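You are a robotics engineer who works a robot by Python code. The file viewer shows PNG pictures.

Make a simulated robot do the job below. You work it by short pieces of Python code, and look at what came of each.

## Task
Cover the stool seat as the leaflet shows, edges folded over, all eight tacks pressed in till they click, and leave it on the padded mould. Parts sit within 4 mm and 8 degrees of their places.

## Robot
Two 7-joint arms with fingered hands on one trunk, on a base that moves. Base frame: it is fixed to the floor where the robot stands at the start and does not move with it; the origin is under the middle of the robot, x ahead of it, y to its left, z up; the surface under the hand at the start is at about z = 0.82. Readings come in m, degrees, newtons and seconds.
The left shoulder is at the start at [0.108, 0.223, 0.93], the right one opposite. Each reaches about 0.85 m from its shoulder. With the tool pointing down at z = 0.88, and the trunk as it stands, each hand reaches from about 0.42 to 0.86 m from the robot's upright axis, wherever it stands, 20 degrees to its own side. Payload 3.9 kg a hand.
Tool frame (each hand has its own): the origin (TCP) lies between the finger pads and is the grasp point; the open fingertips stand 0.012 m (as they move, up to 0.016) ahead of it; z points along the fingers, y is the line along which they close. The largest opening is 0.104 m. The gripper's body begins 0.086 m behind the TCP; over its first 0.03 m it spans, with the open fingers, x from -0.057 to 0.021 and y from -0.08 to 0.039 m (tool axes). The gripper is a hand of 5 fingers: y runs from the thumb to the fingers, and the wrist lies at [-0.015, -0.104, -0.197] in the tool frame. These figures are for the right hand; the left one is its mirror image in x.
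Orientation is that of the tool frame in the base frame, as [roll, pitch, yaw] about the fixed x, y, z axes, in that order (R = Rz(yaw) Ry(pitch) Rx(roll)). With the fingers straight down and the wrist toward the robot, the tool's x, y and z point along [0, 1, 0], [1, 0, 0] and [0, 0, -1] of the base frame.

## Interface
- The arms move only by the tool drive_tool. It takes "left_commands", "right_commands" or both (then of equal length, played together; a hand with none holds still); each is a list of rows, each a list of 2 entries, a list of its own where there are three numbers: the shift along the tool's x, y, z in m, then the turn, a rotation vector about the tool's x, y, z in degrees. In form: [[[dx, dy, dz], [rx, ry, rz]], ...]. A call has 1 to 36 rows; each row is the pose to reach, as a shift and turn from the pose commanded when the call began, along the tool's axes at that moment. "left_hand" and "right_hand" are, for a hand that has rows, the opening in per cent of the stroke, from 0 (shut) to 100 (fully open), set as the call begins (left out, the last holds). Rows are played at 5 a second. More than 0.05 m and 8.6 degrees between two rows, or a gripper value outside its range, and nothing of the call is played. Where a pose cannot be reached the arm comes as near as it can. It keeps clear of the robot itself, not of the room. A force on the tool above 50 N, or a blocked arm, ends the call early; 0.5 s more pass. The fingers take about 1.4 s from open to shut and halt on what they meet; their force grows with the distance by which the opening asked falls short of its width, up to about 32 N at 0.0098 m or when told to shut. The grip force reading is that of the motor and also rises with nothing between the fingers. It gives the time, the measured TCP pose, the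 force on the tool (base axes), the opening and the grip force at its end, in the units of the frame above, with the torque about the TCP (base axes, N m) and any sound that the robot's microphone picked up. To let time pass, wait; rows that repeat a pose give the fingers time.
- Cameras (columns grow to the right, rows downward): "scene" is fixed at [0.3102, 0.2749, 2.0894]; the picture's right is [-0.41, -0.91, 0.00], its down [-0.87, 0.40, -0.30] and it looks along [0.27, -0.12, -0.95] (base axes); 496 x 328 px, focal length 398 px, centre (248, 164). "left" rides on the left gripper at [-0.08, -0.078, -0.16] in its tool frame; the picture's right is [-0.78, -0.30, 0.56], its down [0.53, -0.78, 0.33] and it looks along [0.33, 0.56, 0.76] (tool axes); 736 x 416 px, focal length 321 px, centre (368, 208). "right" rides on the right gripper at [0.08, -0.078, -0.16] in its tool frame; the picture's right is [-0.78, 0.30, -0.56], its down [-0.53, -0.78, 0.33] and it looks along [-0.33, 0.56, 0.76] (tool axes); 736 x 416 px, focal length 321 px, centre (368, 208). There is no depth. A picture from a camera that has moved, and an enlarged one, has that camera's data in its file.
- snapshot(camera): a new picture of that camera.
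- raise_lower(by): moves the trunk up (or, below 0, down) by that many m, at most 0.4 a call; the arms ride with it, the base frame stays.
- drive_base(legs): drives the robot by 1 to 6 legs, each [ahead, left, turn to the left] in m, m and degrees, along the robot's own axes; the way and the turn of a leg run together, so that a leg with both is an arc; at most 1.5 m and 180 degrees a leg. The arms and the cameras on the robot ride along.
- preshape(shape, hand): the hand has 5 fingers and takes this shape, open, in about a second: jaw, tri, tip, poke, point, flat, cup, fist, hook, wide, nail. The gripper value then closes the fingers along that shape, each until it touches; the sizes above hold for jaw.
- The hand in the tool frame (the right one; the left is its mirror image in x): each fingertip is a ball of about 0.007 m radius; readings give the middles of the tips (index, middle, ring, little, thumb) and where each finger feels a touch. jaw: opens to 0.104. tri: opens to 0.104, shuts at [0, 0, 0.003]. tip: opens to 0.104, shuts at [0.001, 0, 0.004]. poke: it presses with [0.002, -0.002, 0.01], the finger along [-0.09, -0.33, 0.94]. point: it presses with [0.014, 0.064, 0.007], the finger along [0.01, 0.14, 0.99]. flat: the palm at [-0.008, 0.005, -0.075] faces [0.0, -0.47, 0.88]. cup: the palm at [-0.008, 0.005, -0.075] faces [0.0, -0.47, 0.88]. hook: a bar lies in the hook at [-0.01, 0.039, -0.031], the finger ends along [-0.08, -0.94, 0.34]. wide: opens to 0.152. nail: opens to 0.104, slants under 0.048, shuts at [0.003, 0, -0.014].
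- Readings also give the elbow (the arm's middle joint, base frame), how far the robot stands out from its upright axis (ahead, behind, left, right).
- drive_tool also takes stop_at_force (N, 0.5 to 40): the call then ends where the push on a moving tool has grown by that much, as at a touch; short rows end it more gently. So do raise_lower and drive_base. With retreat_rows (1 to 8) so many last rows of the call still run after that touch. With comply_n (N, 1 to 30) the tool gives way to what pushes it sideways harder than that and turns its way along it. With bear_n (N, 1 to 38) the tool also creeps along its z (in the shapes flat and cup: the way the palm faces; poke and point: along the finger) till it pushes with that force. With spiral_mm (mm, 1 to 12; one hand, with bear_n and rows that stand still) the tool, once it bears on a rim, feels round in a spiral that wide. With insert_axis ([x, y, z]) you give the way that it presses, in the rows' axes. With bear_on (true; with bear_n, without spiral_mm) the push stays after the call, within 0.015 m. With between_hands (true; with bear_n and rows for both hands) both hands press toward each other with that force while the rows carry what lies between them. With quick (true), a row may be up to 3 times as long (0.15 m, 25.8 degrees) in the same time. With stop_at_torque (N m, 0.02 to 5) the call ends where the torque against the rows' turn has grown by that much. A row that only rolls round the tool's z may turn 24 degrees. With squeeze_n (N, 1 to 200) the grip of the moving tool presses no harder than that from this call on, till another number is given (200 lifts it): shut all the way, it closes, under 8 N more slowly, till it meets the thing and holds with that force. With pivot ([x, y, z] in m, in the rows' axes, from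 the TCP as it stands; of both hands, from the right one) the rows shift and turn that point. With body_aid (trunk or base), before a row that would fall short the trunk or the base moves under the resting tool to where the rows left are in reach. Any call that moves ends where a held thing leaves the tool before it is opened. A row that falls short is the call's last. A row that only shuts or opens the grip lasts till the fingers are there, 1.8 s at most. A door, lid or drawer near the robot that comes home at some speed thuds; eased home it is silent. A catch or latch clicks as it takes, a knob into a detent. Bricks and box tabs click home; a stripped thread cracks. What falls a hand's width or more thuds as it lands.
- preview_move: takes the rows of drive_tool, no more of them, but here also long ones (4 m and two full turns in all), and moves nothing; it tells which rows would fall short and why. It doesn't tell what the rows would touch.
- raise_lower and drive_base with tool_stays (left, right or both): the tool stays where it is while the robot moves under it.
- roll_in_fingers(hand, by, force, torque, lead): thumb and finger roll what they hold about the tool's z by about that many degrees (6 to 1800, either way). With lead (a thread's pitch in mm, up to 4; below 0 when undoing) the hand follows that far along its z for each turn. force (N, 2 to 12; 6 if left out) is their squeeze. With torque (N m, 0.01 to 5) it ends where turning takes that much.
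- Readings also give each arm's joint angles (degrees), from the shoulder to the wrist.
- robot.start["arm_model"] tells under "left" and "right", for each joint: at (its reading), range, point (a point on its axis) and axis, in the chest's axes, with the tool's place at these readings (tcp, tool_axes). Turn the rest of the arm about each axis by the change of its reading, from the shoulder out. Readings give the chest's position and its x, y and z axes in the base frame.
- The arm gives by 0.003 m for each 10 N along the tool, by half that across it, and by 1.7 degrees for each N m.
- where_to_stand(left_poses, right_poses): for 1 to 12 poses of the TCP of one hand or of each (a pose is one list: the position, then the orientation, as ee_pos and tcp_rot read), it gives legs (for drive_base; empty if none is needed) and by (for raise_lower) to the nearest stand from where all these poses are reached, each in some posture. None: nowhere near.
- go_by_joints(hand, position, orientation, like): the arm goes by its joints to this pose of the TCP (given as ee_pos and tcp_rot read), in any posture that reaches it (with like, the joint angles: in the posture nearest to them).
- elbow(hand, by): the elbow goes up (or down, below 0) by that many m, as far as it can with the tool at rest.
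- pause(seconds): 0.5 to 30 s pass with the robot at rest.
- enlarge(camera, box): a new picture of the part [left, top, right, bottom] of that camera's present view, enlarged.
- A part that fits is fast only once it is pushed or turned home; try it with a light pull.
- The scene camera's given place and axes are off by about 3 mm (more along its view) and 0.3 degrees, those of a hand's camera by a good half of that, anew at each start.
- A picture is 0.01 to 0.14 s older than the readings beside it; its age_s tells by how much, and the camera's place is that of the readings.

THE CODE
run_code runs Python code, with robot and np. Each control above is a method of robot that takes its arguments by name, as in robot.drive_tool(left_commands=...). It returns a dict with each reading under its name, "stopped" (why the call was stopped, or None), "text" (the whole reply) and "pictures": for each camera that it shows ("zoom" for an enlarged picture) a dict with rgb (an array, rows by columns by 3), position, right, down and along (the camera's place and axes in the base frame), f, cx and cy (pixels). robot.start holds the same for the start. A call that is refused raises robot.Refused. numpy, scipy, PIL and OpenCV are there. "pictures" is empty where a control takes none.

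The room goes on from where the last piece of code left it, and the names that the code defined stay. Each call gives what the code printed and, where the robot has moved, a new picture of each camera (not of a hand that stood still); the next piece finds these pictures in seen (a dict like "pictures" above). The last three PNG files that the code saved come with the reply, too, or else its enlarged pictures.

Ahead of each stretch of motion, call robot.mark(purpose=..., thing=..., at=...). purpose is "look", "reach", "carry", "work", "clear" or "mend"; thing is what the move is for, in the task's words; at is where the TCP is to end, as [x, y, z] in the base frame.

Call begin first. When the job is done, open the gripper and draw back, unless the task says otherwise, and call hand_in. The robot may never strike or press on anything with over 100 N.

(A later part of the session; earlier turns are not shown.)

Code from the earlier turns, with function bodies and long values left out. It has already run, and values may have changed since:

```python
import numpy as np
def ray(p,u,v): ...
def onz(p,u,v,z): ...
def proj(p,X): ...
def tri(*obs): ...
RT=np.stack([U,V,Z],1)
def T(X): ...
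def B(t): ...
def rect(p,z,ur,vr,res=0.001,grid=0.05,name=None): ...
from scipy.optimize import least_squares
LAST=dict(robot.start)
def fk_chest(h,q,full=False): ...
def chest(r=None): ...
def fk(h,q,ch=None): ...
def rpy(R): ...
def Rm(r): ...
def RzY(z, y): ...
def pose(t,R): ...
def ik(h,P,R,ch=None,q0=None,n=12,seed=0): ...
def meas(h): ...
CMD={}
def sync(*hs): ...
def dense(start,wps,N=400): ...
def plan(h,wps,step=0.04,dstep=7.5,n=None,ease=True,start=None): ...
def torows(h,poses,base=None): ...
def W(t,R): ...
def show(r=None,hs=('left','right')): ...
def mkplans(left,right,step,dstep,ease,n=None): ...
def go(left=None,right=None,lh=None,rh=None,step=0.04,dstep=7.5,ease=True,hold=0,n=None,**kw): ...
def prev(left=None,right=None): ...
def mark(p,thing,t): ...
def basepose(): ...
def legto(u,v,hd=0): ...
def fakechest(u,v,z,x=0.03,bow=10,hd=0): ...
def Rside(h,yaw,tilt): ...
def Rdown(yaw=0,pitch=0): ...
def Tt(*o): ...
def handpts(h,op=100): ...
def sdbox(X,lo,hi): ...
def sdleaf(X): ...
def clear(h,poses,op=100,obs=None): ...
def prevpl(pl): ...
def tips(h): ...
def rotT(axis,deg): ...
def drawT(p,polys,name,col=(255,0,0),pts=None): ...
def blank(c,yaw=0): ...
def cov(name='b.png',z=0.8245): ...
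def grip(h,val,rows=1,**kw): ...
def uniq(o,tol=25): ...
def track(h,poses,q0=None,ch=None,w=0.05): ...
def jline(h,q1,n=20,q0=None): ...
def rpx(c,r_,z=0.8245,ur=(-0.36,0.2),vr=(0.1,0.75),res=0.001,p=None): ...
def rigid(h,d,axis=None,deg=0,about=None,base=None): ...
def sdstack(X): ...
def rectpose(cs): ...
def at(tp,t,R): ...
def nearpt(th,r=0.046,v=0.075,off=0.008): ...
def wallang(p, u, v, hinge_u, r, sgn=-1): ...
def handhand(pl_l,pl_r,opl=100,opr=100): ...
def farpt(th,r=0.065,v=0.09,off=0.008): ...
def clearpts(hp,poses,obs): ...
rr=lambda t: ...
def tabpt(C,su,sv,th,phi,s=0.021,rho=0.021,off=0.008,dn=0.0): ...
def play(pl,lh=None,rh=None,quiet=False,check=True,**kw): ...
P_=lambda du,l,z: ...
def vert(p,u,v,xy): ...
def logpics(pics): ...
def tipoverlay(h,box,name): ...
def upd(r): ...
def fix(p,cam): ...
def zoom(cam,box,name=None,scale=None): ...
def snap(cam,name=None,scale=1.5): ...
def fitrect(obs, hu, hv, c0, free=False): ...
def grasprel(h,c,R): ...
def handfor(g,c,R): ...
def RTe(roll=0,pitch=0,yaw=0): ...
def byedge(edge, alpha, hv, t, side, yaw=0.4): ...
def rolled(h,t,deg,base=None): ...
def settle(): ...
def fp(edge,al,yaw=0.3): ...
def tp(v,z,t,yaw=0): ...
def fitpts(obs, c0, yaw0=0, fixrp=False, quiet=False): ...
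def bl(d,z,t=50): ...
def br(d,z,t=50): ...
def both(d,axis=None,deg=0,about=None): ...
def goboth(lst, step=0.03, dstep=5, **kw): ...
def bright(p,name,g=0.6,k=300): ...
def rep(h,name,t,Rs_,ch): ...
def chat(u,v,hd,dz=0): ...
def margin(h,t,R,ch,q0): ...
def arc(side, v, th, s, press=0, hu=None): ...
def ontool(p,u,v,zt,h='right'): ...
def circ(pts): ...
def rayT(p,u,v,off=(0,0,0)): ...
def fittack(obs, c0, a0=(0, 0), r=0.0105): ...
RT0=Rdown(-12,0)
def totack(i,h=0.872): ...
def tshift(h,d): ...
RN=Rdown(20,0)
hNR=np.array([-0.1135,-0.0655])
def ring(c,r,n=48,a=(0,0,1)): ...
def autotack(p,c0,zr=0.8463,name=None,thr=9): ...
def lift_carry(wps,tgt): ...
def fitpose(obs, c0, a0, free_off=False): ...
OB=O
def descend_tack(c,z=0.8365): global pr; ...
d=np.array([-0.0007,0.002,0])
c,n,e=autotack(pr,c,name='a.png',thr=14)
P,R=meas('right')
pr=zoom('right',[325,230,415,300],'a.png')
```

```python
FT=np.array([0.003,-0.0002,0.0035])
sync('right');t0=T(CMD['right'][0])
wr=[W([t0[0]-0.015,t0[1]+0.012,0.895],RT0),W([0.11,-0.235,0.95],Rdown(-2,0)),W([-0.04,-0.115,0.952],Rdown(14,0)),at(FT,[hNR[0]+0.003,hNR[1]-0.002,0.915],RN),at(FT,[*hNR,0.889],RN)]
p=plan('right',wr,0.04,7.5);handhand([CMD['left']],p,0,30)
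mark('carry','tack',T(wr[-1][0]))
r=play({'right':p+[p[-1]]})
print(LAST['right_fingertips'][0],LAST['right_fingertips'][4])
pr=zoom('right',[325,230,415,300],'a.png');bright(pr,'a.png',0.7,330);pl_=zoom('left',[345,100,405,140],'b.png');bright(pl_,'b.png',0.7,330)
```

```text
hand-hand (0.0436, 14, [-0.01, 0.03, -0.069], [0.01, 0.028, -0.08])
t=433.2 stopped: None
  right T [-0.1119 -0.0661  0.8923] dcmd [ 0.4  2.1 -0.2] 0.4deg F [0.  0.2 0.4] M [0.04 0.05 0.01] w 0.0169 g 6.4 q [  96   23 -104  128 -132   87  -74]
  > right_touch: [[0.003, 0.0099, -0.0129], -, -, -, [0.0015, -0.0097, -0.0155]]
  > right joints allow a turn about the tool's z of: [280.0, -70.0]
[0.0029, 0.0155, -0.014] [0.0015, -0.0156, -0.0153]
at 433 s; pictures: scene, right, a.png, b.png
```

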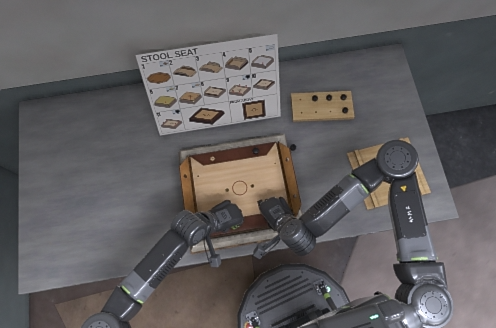

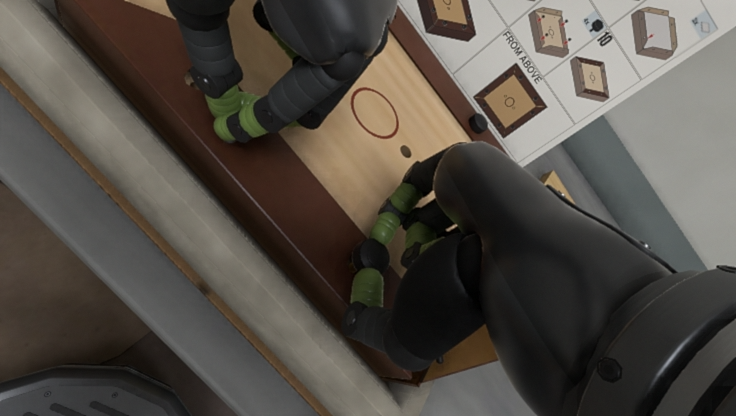

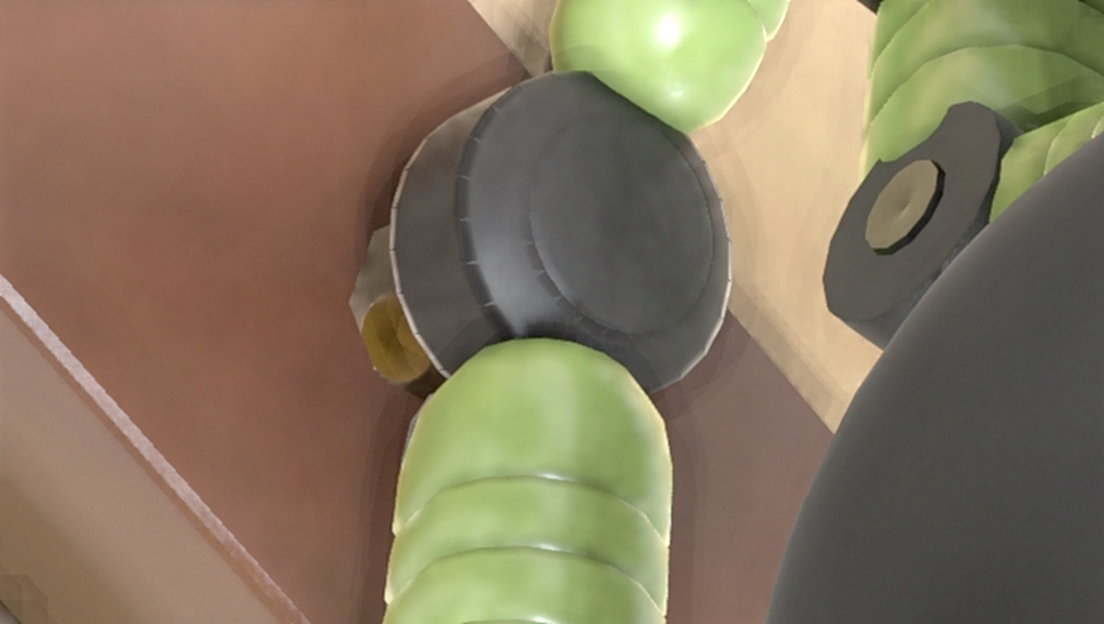

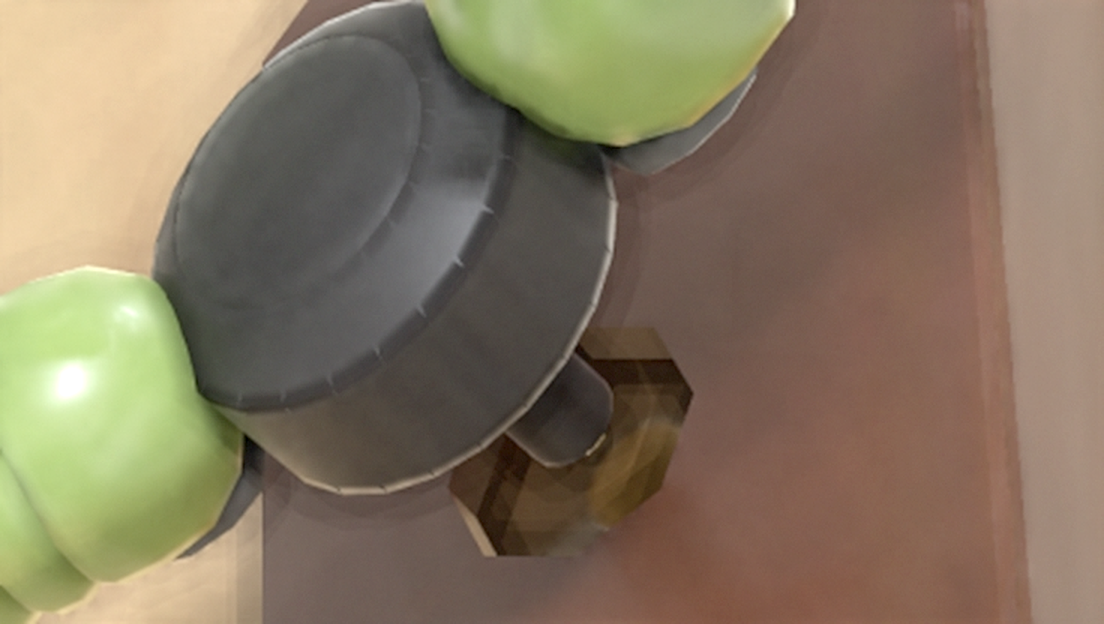

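```python
pl2=zoom('left',[366,119,386,137],'b.png');bright(pl2,'b.png',0.55,420)
pr2=zoom('right',[340,252,362,276],'a.png');bright(pr2,'a.png',0.6,380)
obs=OB('r',pr,[(510,88),(553,71),(587,72),(712,185),(728,233),(731,280),(724,320),(705,355),(680,381),(457,177),(458,220),(467,265),(487,306)],0,0.0105)+OB('r',pr,[(403,170),(390,208),(388,251),(396,294),(414,336),(440,372)],0.0075,0.0105)
obs+=OB('l',pl_,[(513,160),(495,213),(464,266),(427,316),(383,360),(334,393),(287,409),(242,411),(155,245),(182,175),(265,63),(311,27),(355,5)],0,0.0105)+OB('l',pl_,[(610,163),(618,203),(613,251),(597,305),(568,360),(528,410),(483,448),(434,477),(384,493),(338,493)],0.0075,0.0105)
c3,a3=fitpose(obs,[-0.113,-0.063,0.909],[0,0,1],True)
P,R=meas('right');print('tool',R.T@(B(c3)-P),R.T@RT@a3)
```

```text
rim centre [-0.1141 -0.0616  0.9102] axis [0.057 0.013 0.998] tilt 3.4 az 13.0 off [ 2.4 -1.6  0.3] rms 0.08
tool [ 0.0051 -0.0007 -0.0179] [-0.0031  0.0549 -0.9985]
at 433 s; pictures: b.png, a.png
```

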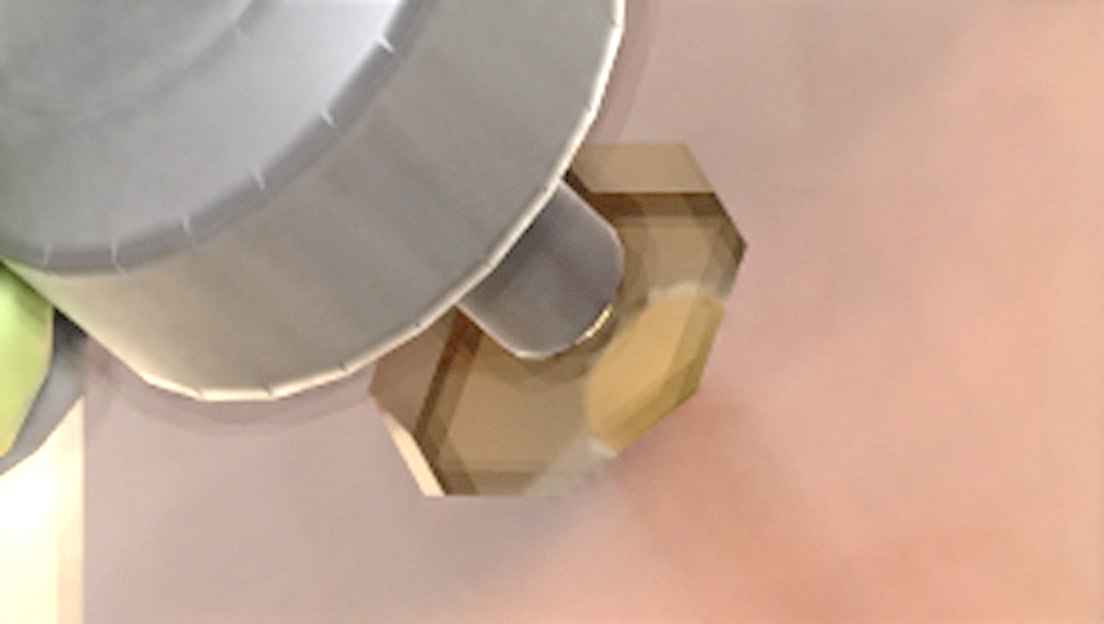

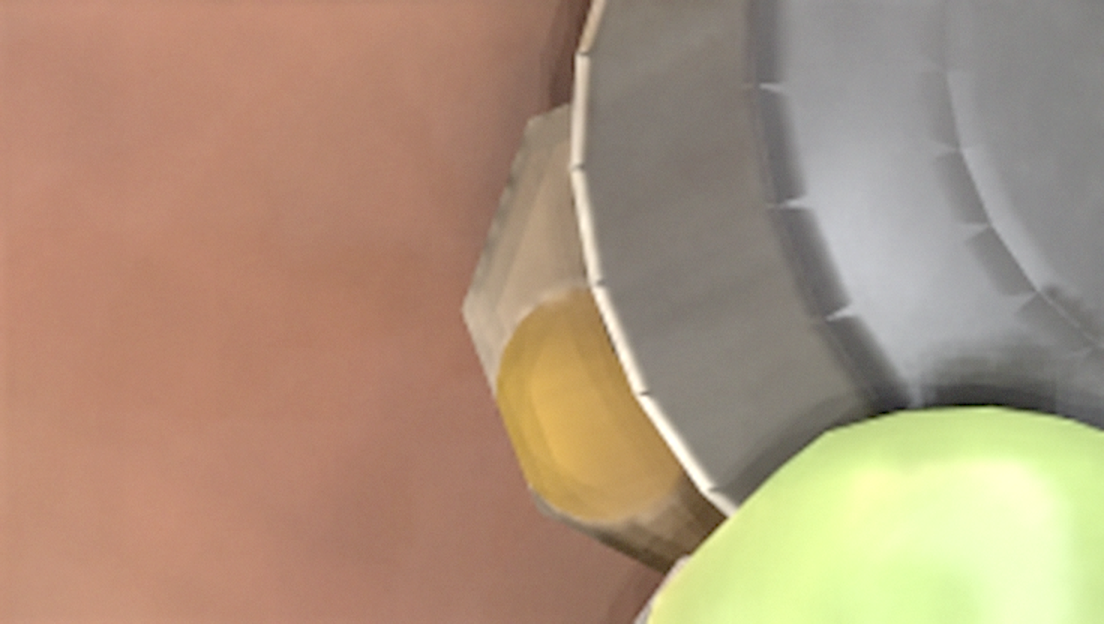

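```python
def holefit(p,pts,z=0.8788,r=0.00305):
    X=np.array([T(onz(p,u,v,z))[:2] for u,v in pts])*1000;s=least_squares(lambda x:np.linalg.norm(X-x,axis=1)-r*1000,X.mean(0)+0.1);print('hole',(s.x/1000).round(4),'rms',np.sqrt((s.fun**2).mean()).round(2));return s.x/1000
hR=holefit(pr2,[(497,385),(510,335),(540,303),(585,289),(545,500),(600,522),(650,508),(680,478)])
hL=holefit(pl2,[(590,390),(607,345),(645,306),(690,295),(720,302),(592,428),(612,449)])
def shiftobs(obs,cam,off): return [(c_,o+(np.array(off) if c_==cam else 0),d,h,r_) for c_,o,d,h,r_ in obs]
ob2=shiftobs(obs+OB('l',pl2,[(505,345),(545,360),(580,345),(610,308),(623,268),(612,235)],0.0195,0.0025),'l',[*(hR-hL),0])
c3,a3=fitpose(ob2,[-0.113,-0.063,0.909],[0,0,1])
ft=c3-0.0205*a3;print('foot',ft,'err',(ft[:2]-hR)*1000)
c3b,a3b=fitpose([o for o in obs if o[0]=='r'],[-0.113,-0.063,0.909],[0,0,1]);print(c3b-0.0205*a3b)
print('flap hole',circ([T(onz(pl2,u,v,0.8822))+[*(hR-hL),0] for u,v in[(372,388),(424,494),(560,494),(697,393),(747,243),(686,143)]]))
```

```text
hole [-0.1112 -0.0652] rms 0.02
hole [-0.1139 -0.0658] rms 0.09
rim centre [-0.1119 -0.0625  0.9068] axis [0.028 0.016 0.999] tilt 1.8 az 29.0 off [-0. -0.  0.] rms 0.19
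foot [-0.1124 -0.0629  0.8863] err [-1.2144  2.3299]
rim centre [-0.1141 -0.0616  0.9103] axis [0.076 0.027 0.997] tilt 4.6 az 20.0 off [0. 0. 0.] rms 0.06
[-0.1157 -0.0621  0.8898]
flap hole [-0.1092 -0.0661  0.0071]
at 433 s; pictures: none, as the robot has not moved
```

```python
def fitrel(obs,hobs,c0,h0,a0=(0,0,1),zprior=None,L=0.0205):
    a0=np.array(a0,float);a0/=np.linalg.norm(a0);e1=np.cross(a0,[0.3,0.9,0.1]);e1/=np.linalg.norm(e1);e2=np.cross(a0,e1)
    def axis(x): a=a0+x[3]*e1+x[4]*e2;return a/np.linalg.norm(a)
    t=np.linspace(0,2*np.pi,360,endpoint=False);cs,sn=np.cos(t),np.sin(t)
    def res(o,d,c,a,rad):
        if rad==0: return list(np.cross(c-o,d)*1500)
        f1=np.cross(a,e2);f1/=np.linalg.norm(f1);f2=np.cross(a,f1)
        X=c+rad*(np.outer(cs,f1)+np.outer(sn,f2))-o;i=np.linalg.norm(np.cross(X,d),axis=1).argmin()
        q=X[i]-(X[i]@d)*d;n=np.cross(X[(i+1)%360]-X[i-1],d);n/=np.linalg.norm(n);return [q@n*1000]
    cam0=obs[0][0]
    def f(x):
        a=axis(x);e=[]
        for cam,o,d,h,rad in obs: e+=res(o+(x[5:8]/1000 if cam!=cam0 else 0),d,x[:3]/1000-h*a,a,rad)
        for cam,o,d,h,rad in hobs: e+=res(o+(x[5:8]/1000 if cam!=cam0 else 0),d,x[8:11]/1000,np.array([0,0,1.]),rad)
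        return np.r_[e,x[5:8]*0.03,(x[10]-878.8)*0.05,[] if zprior is None else [(x[2]-zprior*1000)*0.15]]
    s=least_squares(f,np.r_[np.array(c0)*1000,0,0,0,0,0,np.array(h0[:2])*1000,878.8],x_scale=[1,1,1,.1,.1,1,1,1,1,1,1]);a=axis(s.x);c=s.x[:3]/1000;h=s.x[8:11]/1000;ft=c-L*a
    print('rim',c.round(4),'axis',a.round(3),'tilt',np.degrees(np.arccos(a[2])).round(1),'off',s.x[5:8].round(1),'hole',h.round(4),'rms',np.sqrt((s.fun**2).mean()).round(2),'\nFOOT-HOLE mm',((ft-h)*1000).round(1));return c,a,h,ft
hobs=OB('r',pr2,[(497,385),(510,335),(540,303),(585,289),(545,500),(600,522),(650,508),(680,478)],0,0.00305)+OB('l',pl2,[(590,390),(607,345),(645,306),(690,295),(720,302),(592,428),(612,449)],0,0.00305)
ob3=obs+OB('l',pl2,[(505,345),(545,360),(580,345),(610,308),(623,268),(612,235)],0.0195,0.0025)
c3,a3,h3,ft=fitrel(ob3,hobs,[-0.113,-0.063,0.909],hR,zprior=0.9095)
_=fitrel(obs,hobs,[-0.113,-0.063,0.909],hR,zprior=0.9095)
```

```text
rim [-0.1135 -0.0619  0.9094] axis [0.033 0.008 0.999] tilt 1.9 off [ 2.6 -1.3  0. ] hole [-0.113  -0.0644  0.8818] rms 0.1 
FOOT-HOLE mm [-1.2  2.3  7.1]
rim [-0.1138 -0.0617  0.9098] axis [0.056 0.014 0.998] tilt 3.3 off [ 2.8 -1.8 -0.2] hole [-0.1132 -0.0643  0.8822] rms 0.08 
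FOOT-HOLE mm [-1.7  2.2  7.1]
at 433 s; pictures: none, as the robot has not moved
```

```python
sync('right');Pb=T(meas('right')[0])
mark('work','tack',Pb+[0.0013,-0.0023,-0.014])
r=play({'right':[rigid('right',[0.0013,-0.0023,-0.002]),rigid('right',[0.0013,-0.0023,-0.004]),rigid('right',[0.0013,-0.0023,-0.004])]})
print('moved',(T(meas('right')[0])-Pb)*1000)
pl2=zoom('left',[366,119,386,137],'b.png');bright(pl2,'b.png',0.5,450)
pr2=zoom('right',[340,245,372,277],'a.png');bright(pr2,'a.png',0.6,380)
```

```text
t=433.9 stopped: None
  right T [-0.1098 -0.069   0.8884] dcmd [ 0.7 -0.6  0.1] 0.4deg F [ 0.1 -0.6 -0.2] M [-0.03  0.01  0.03] w 0.0169 g 5.9 q [  96   23 -105  128 -134   86  -74]
  > right_touch: [[0.0015, 0.0098, -0.0129], -, -, -, [0.0022, -0.0099, -0.0148]]
  > right joints allow a turn about the tool's z of: [280.0, -70.0]
moved [ 2.0132 -2.877  -3.9   ]
at 434 s; pictures: scene, right, b.png, a.png
```

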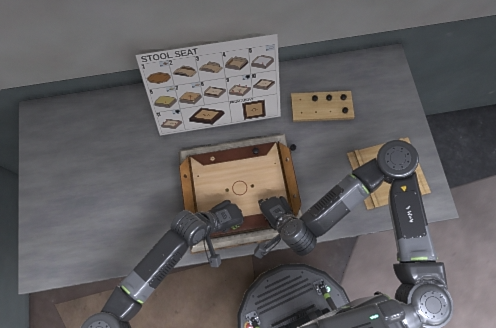

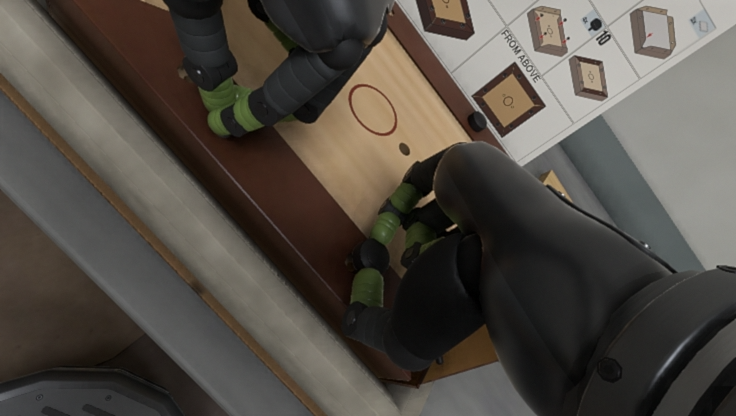

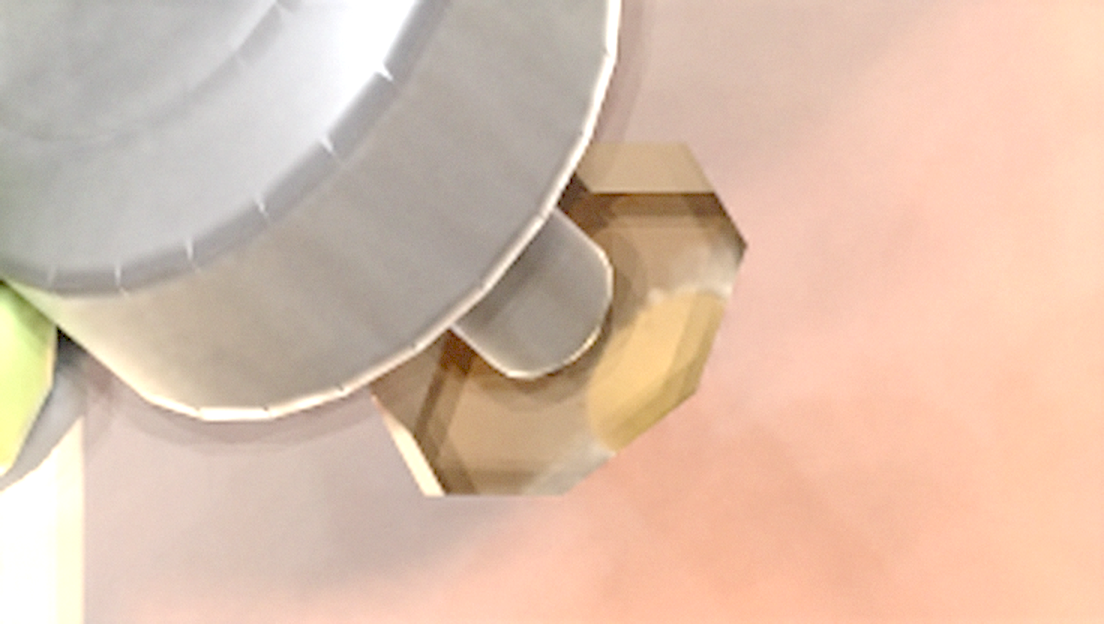

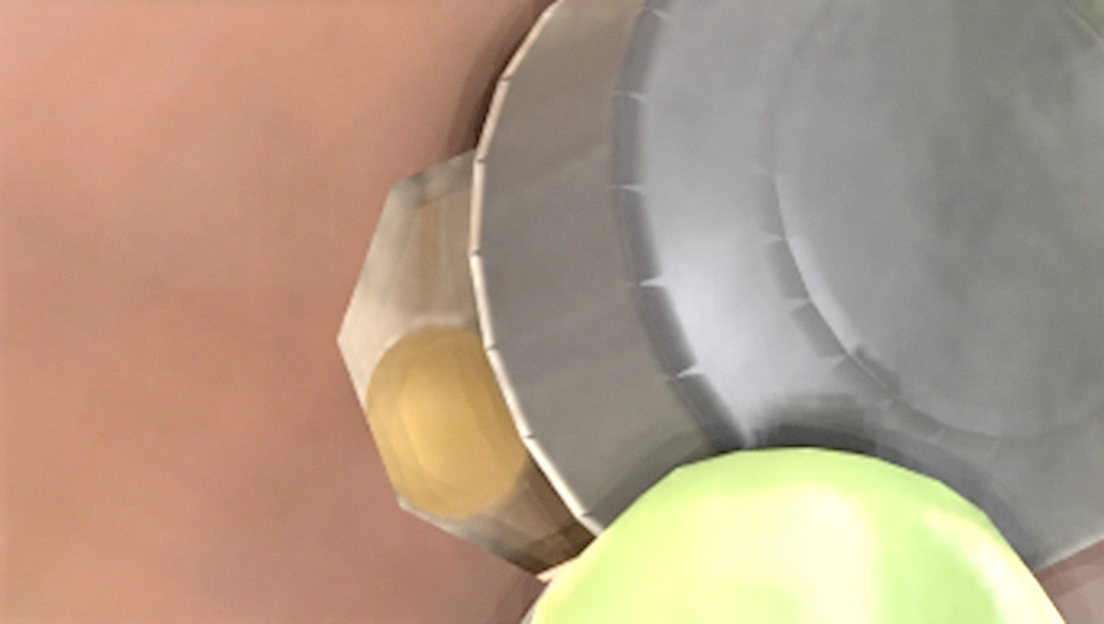

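```python
pr=zoom('right',[325,230,415,300],None)
obs=OB('r',pr2,[(613,92),(611,186),(629,286),(666,378)],0,0.0105)+OB('r',pr,[(728,233),(731,280),(724,320),(705,355)],0,0.0105)+OB('r',pr2,[(500,78),(474,160),(468,254),(483,350),(521,439),(578,519)],0.0075,0.0105)
obs+=OB('l',pl2,[(395,83),(335,156),(269,220),(197,266),(124,293),(50,297)],0,0.0105)+OB('l',pl2,[(617,52),(591,133),(548,218),(488,293),(420,351),(344,395),(268,419),(197,419)],0.0075,0.0105)+OB('l',pl2,[(500,366),(528,379),(570,364),(600,328),(613,285),(604,255)],0.0195,0.0025)
hobs=OB('r',pr2,[(366,402),(378,363),(405,335),(445,326),(412,503),(460,518),(500,503),(524,470)],0,0.00305)+OB('l',pl2,[(588,390),(607,345),(645,306),(690,293),(720,300),(592,428),(612,449)],0,0.00305)
c3,a3,h3,ft=fitrel(obs,hobs,[-0.111,-0.065,0.905],hR,zprior=0.9056)
```

```text
rim [-0.111  -0.0648  0.9054] axis [0.015 0.019 1.   ] tilt 1.4 off [ 3.2 -2.3 -1.1] hole [-0.1128 -0.0649  0.8812] rms 0.07 
FOOT-HOLE mm [ 1.4 -0.3  3.6]
at 434 s; pictures: 864_zoom.png
```

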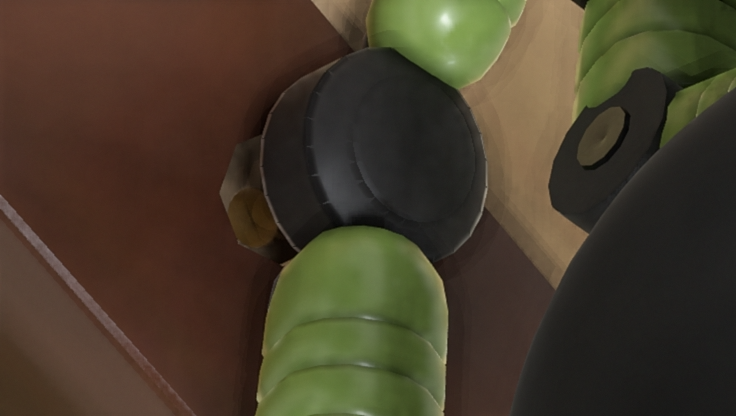

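```python
sync('right');Pb=T(meas('right')[0])
r=play({'right':[rigid('right',[-0.0012,0.0003,-z]) for z in(0.001,0.003,0.005,0.007,0.009)]},stop_at_force=4)
print('moved',(T(meas('right')[0])-Pb)*1000)
pl2=zoom('left',[360,112,392,140],'b.png');bright(pl2,'b.png',0.5,450)
pr=zoom('right',[325,230,415,300],'a.png');bright(pr,'a.png',0.7,330)
```

```text
t=435.5 stopped: stopped in row 5 (right hand): the force on the tool changed by as much as was asked; the commanded pose now lies on the row's line, as far along as the tool got
  right T [-0.1104 -0.0673  0.8845] dcmd [0.6 1.4 5.1] 0.1deg F [-0.9  0.3  0.6] M [-0.01 -0.   -0.02] w 0.0169 g 6.0 q [  96   23 -105  128 -134   86  -74]
  > right_touch: [[0.0028, 0.0098, -0.0131], -, -, -, [0.0009, -0.0093, -0.015]]
  > right joints allow a turn about the tool's z of: [280.0, -70.0]
  > stopped in row 5 (right hand): the force on the tool changed by as much as was asked; the commanded pose now lies on the row's line, as far along as the tool got
moved [-0.5625  1.7128 -3.9   ]
at 435 s; pictures: scene, right, b.png, a.png
```

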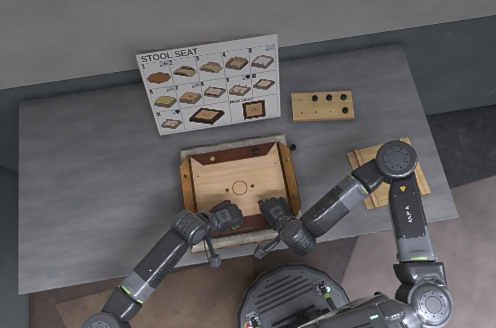

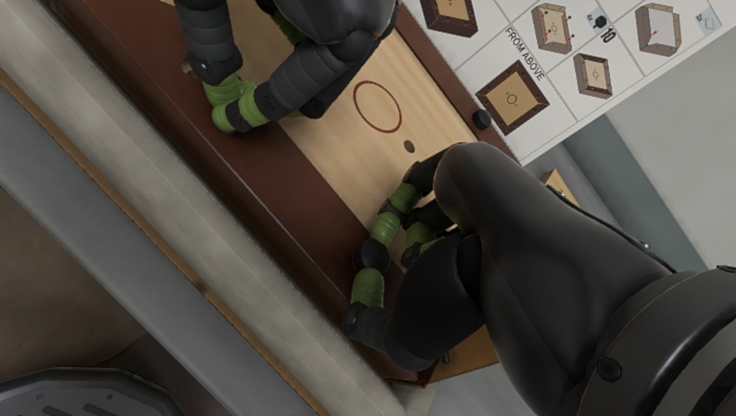

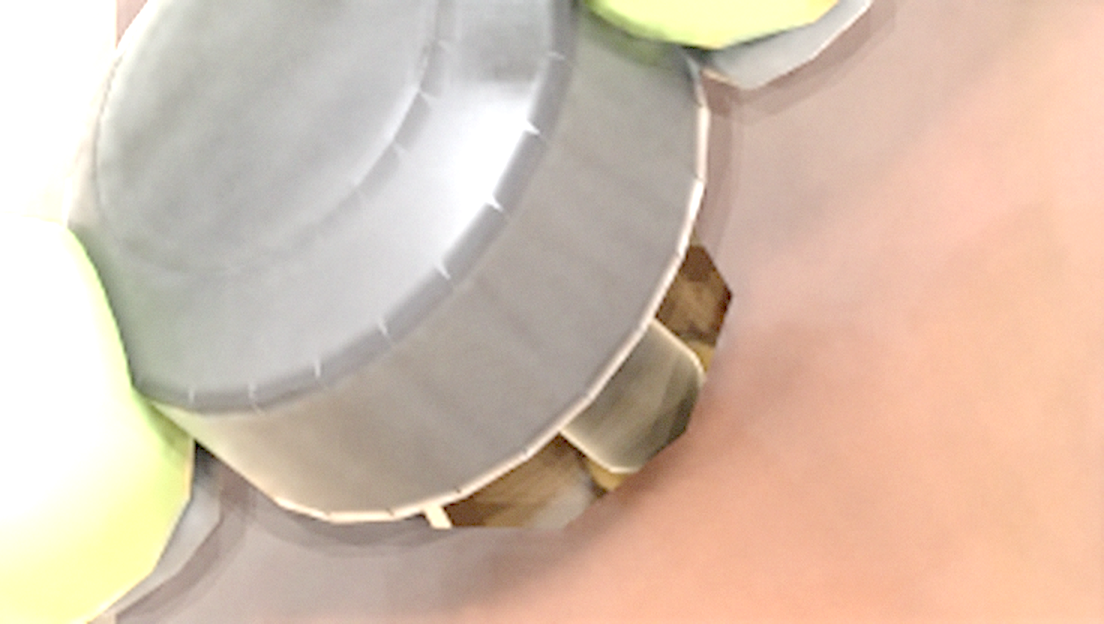

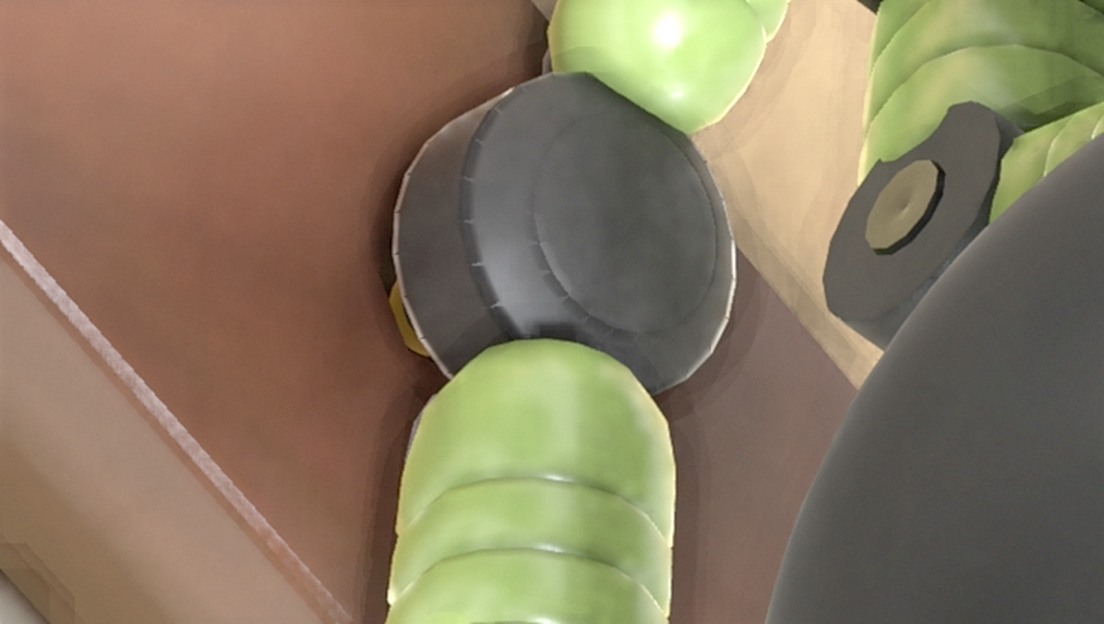

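```python
sync('right');Pb=T(meas('right')[0])
r=play({'right':[rigid('right',[-0.0005,-0.001,0])]*6},bear_n=12,squeeze_n=16)
print('moved',(T(meas('right')[0])-Pb)*1000,LAST['right_fingertips'][0],LAST['right_fingertips'][4])
pl2=zoom('left',[360,112,392,140],'b.png');bright(pl2,'b.png',0.5,450)
pr=zoom('right',[325,230,415,300],'a.png');bright(pr,'a.png',0.7,330)
```

```text
t=437.1 stopped: None
  right T [-0.1101 -0.0684  0.8786] dcmd [ 0.8 -0.2 -5.9] 0.7deg F [ 1.3 -0.3 10.7] M [-0.03  0.04  0.  ] w 0.0172 g 15.9 q [  95   23 -106  128 -136   86  -73]
  > left_mean force: [-0.01, 0.24, 2.32]
  > right_mean force: [1.14, -0.33, 7.87]
  > right_touch: [[0.0024, 0.0112, -0.012], -, -, -, [0.0025, -0.0092, -0.0155]]
  > right joints allow a turn about the tool's z of: [280.0, -60.0]
moved [ 0.3106 -1.1591 -5.9   ] [0.0031, 0.0149, -0.0147] [0.0018, -0.0141, -0.0166]
at 437 s; pictures: scene, right, b.png, a.png
```

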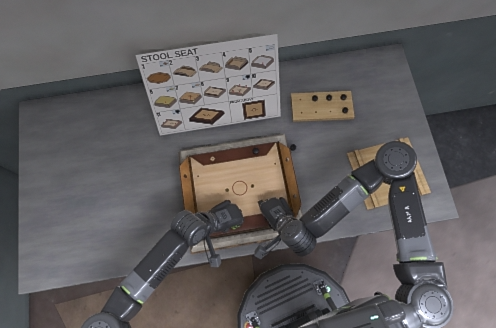

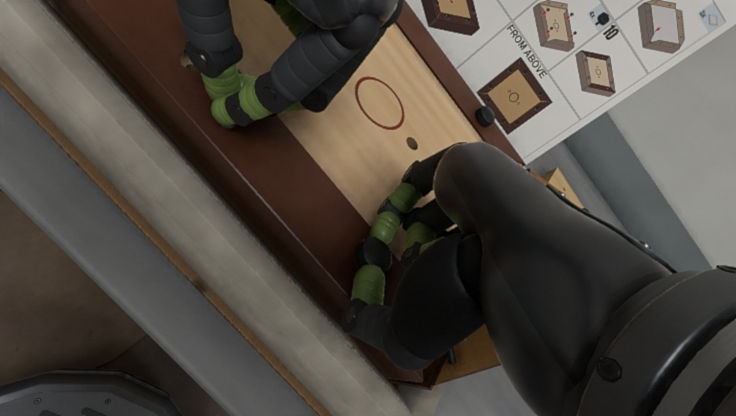

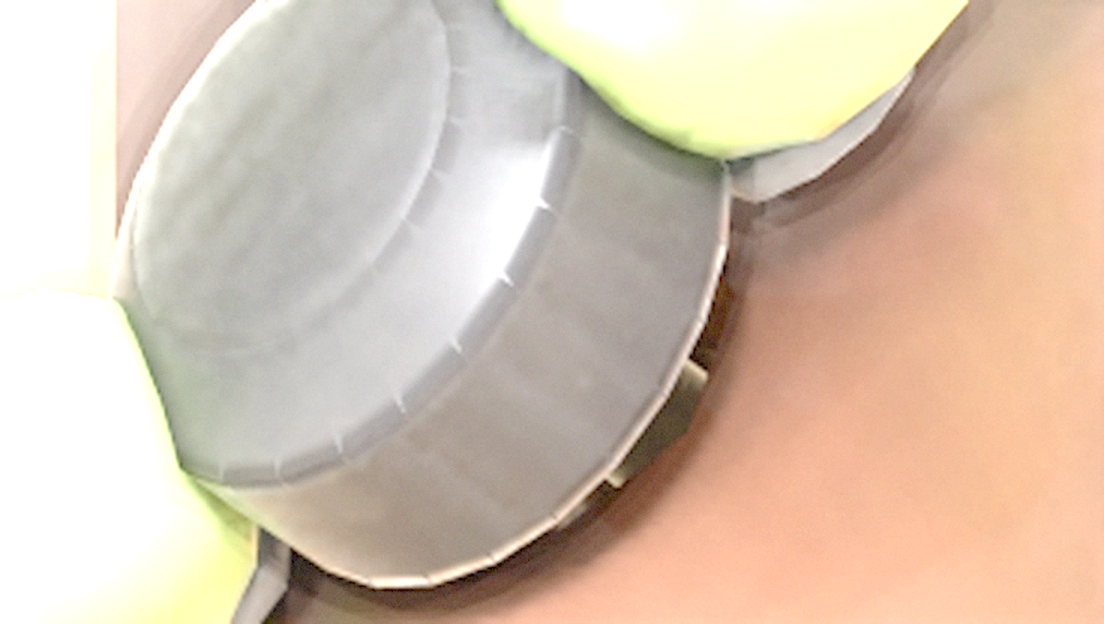

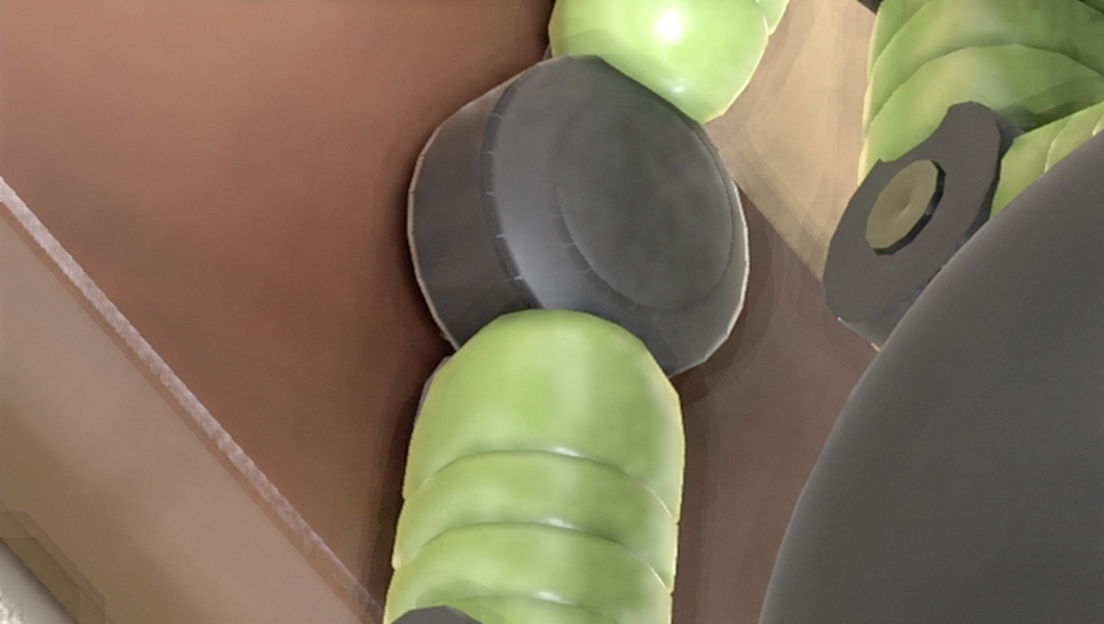

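```python
sync('right');Pb=T(meas('right')[0])
r=play({'right':[rigid('right',[-0.0012,0.0,0])]*6},bear_n=24,squeeze_n=26)
print('moved',(T(meas('right')[0])-Pb)*1000,LAST['right_fingertips'][0],LAST['right_fingertips'][4])
pl2=zoom('left',[360,112,392,140],'b.png');bright(pl2,'b.png',0.5,450)
pr=zoom('right',[325,230,415,300],'a.png');bright(pr,'a.png',0.7,330)
```

```text
t=438.7 stopped: None
  right T [-0.1111 -0.0673  0.8735] dcmd [ 0.2  1.2 -5.1] 0.5deg F [-1.3 -0.8 22.9] M [ 0.11 -0.09  0.01] w 0.0178 g 25.9 q [  94   23 -107  128 -137   86  -73]
  > left_mean force: [0.08, -0.3, 0.25]
  > right_mean force: [0.27, -1.4, 19.9]
  > right_touch: [[0.004, 0.0129, -0.0148], -, -, -, [0.0013, -0.0079, -0.0187]]
  > right joints allow a turn about the tool's z of: [280.0, -60.0]
moved [-1.0385  1.1711 -5.1   ] [0.0044, 0.0153, -0.0153] [0.001, -0.0133, -0.0188]
at 439 s; pictures: scene, right, b.png, a.png
```

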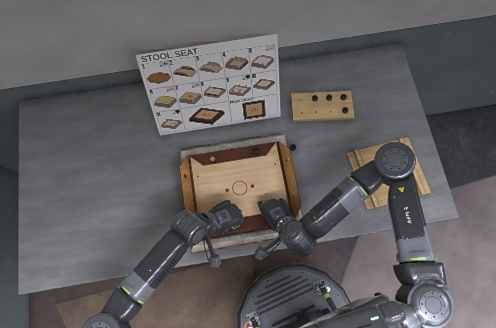

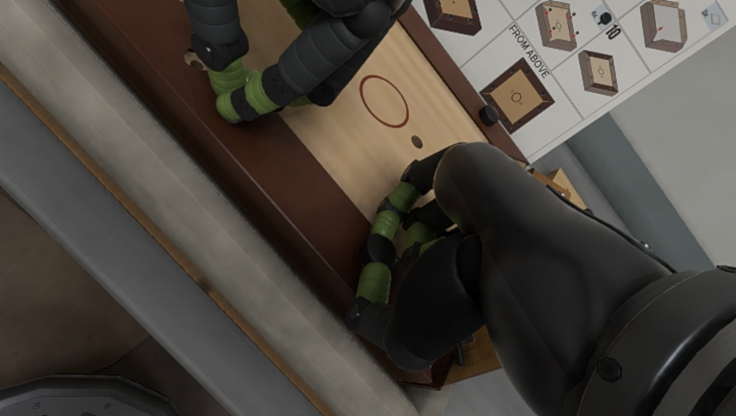

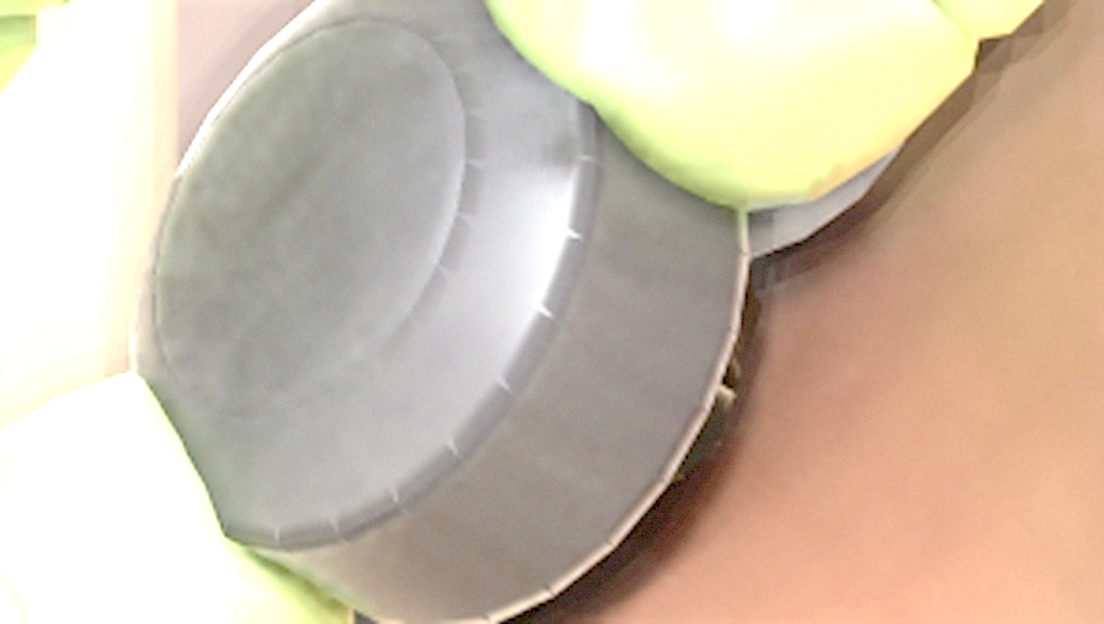

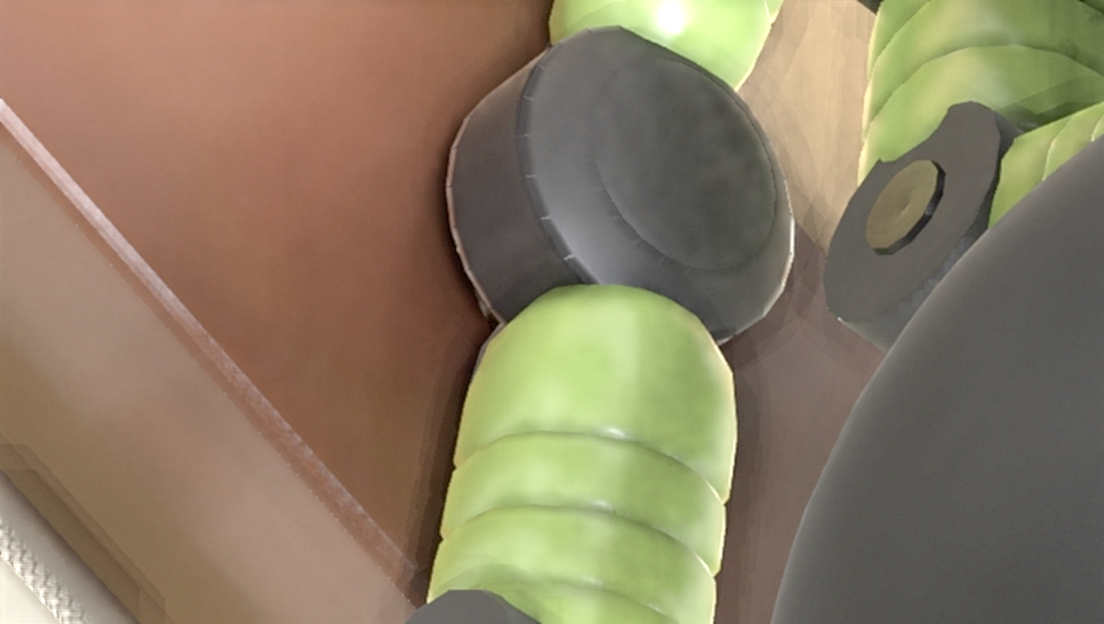

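```python
obs=OB('r',pr,[(521,97),(517,134),(523,177),(539,220),(562,262),(590,28),(622,26),(785,183),(795,222),(794,258),(783,290),(762,317),(733,339)],0,0.0105)+OB('r',pr,[(465,120),(450,150),(446,188),(451,228),(466,270),(487,307)],0.0075,0.0105)
obs+=OB('l',pl2,[(603,159),(585,237),(555,316),(515,392),(461,458),(400,508),(337,540),(277,549),(130,335),(176,175)],0,0.0105)+OB('l',pl2,[(751,252),(738,332),(710,408),(668,482),(612,544),(552,595),(490,622)],0.0075,0.0105)
hob=OB('l',pl2,[(735,362),(730,378)],0,0.00305)
c4,a4=fitpose(shiftobs(obs,'l',[0.003,-0.002,-0.001]),[-0.111,-0.065,0.897],[0,0,1],True);print('foot',c4-0.0205*a4,'hole',h3)
```

```text
rim centre [-0.1113 -0.0631  0.8953] axis [0.149 0.09  0.985] tilt 10.0 az 31.0 off [-0.2 -0.5 -1.2] rms 0.07
foot [-0.1143 -0.0649  0.8751] hole [-0.1128 -0.0649  0.8812]
at 439 s; pictures: none, as the robot has not moved
```

```python
sync('right')
mark('work','tack',[-0.1115,-0.0675,0.884])
r=play({'right':[rigid('right',[0,-0.0005,z]) for z in(0.007,0.014,0.024,0.033)]},rh=28)
print(LAST['right_fingertips'][0],LAST['right_fingertips'][4])
pl2=zoom('left',[345,100,405,140],'b.png');bright(pl2,'b.png',0.6,380)
pr=zoom('right',[320,235,400,295],'a.png');bright(pr,'a.png',0.7,330)
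```

```text
t=440.8 stopped: None
  right T [-0.1125 -0.0684  0.8944] dcmd [ -1.4  -0.6 -12.1] 1.0deg F [0.1 0.5 0.6] M [-0.01 -0.02  0.02] w 0.0295 g 0.1 q [  97   23 -104  129 -132   87  -74]
  > right joints allow a turn about the tool's z of: [280.0, -70.0]
[0.0023, 0.0224, -0.0136] [0.0024, -0.0224, -0.0158]
at 441 s; pictures: scene, right, b.png, a.png
```

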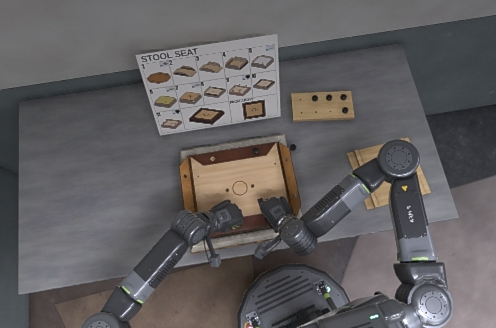

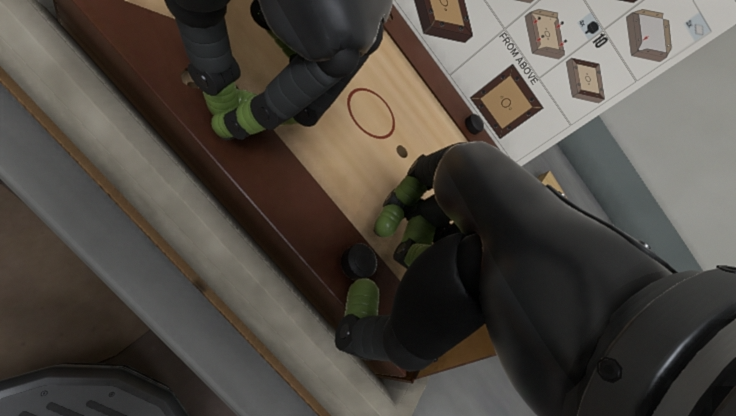

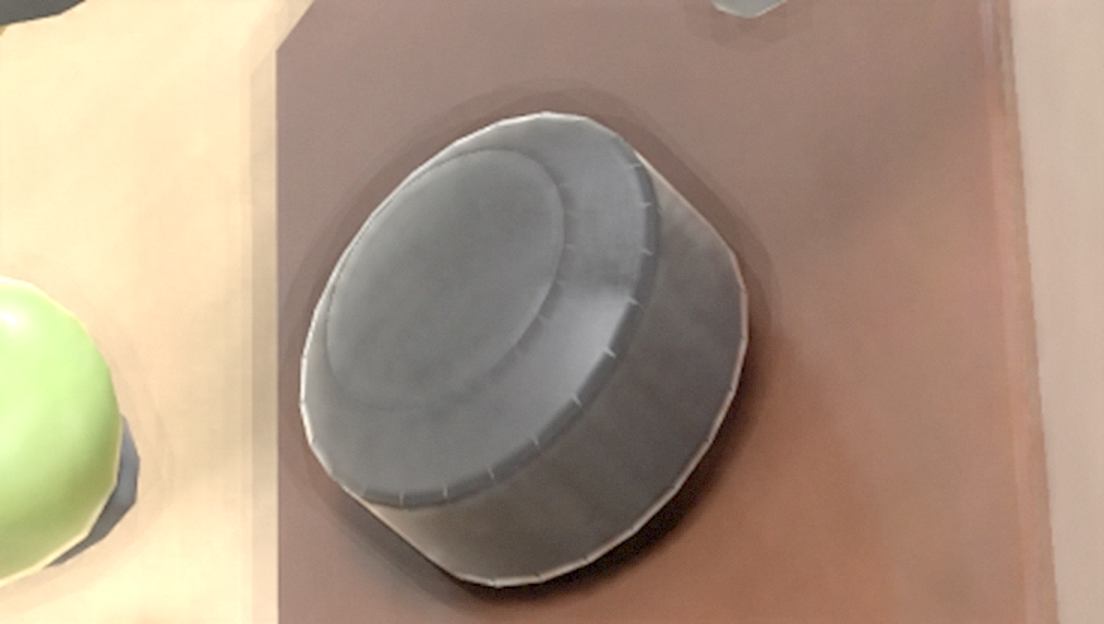

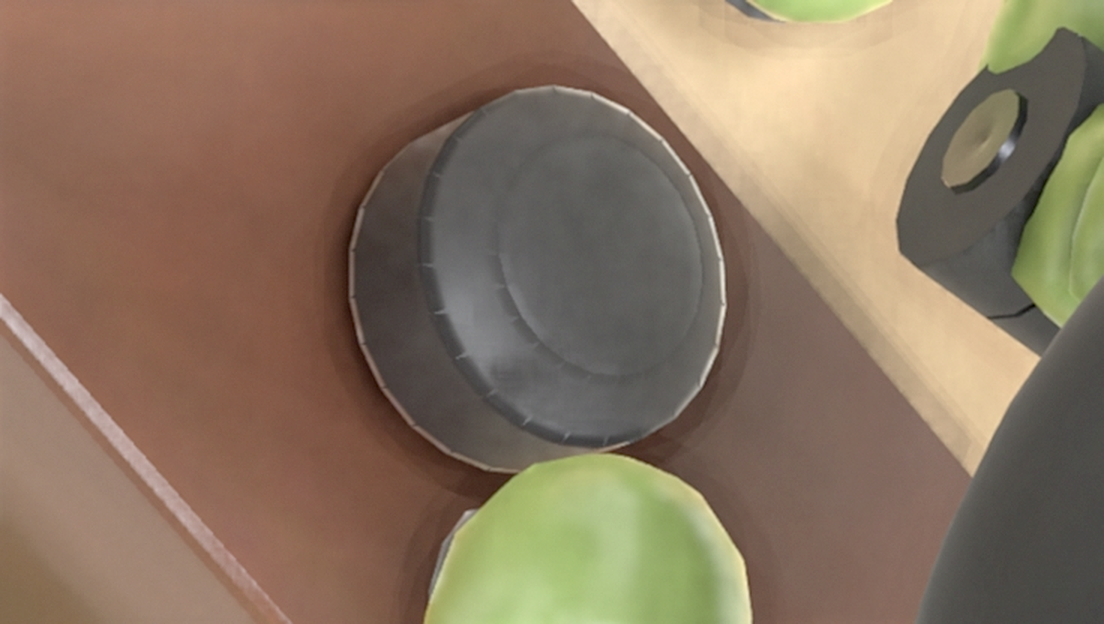

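```python
def press_home(h='right',d=(0,0),F=32,depth=0.036):
    sync(h);pl={h:[rigid(h,[d[0],d[1],0])]+[rigid(h,[d[0],d[1],-z]) for z in np.arange(0.0045,depth+1e-6,0.0045)]}
    return play(pl,**{h[0]+'h':0},squeeze_n=14,stop_at_force=F)
r=press_home(d=(0.0008,0.0008))
print(LAST['right_fingertips'][0],LAST['right_fingertips'][4])
pl2=zoom('left',[345,100,405,140],'b.png');bright(pl2,'b.png',0.6,380)
```

```text
t=443.1 stopped: stopped in row 9 (right hand): the force on the tool changed by as much as was asked; the commanded pose now lies on the row's line, as far along as the tool got
  right T [-0.1112 -0.0678  0.8841] dcmd [ 0.5 -0.2 25.7] 0.4deg F [-1.8 -2.3  6.4] M [0.05 0.   0.  ] w 0.0102 g 4.9 q [  96   23 -105  128 -135   86  -74]
  > right_touch: [[0.0062, 0.0048, -0.0092], -, -, -, [-0.0007, -0.0072, -0.0093]]
  > right joints allow a turn about the tool's z of: [280.0, -70.0]
  > heard: snap
  > stopped in row 9 (right hand): the force on the tool changed by as much as was asked; the commanded pose now lies on the row's line, as far along as the tool got
[0.0041, 0.0092, -0.0149] [0.0016, -0.0125, -0.0157]
at 443 s; pictures: scene, right, b.png
```

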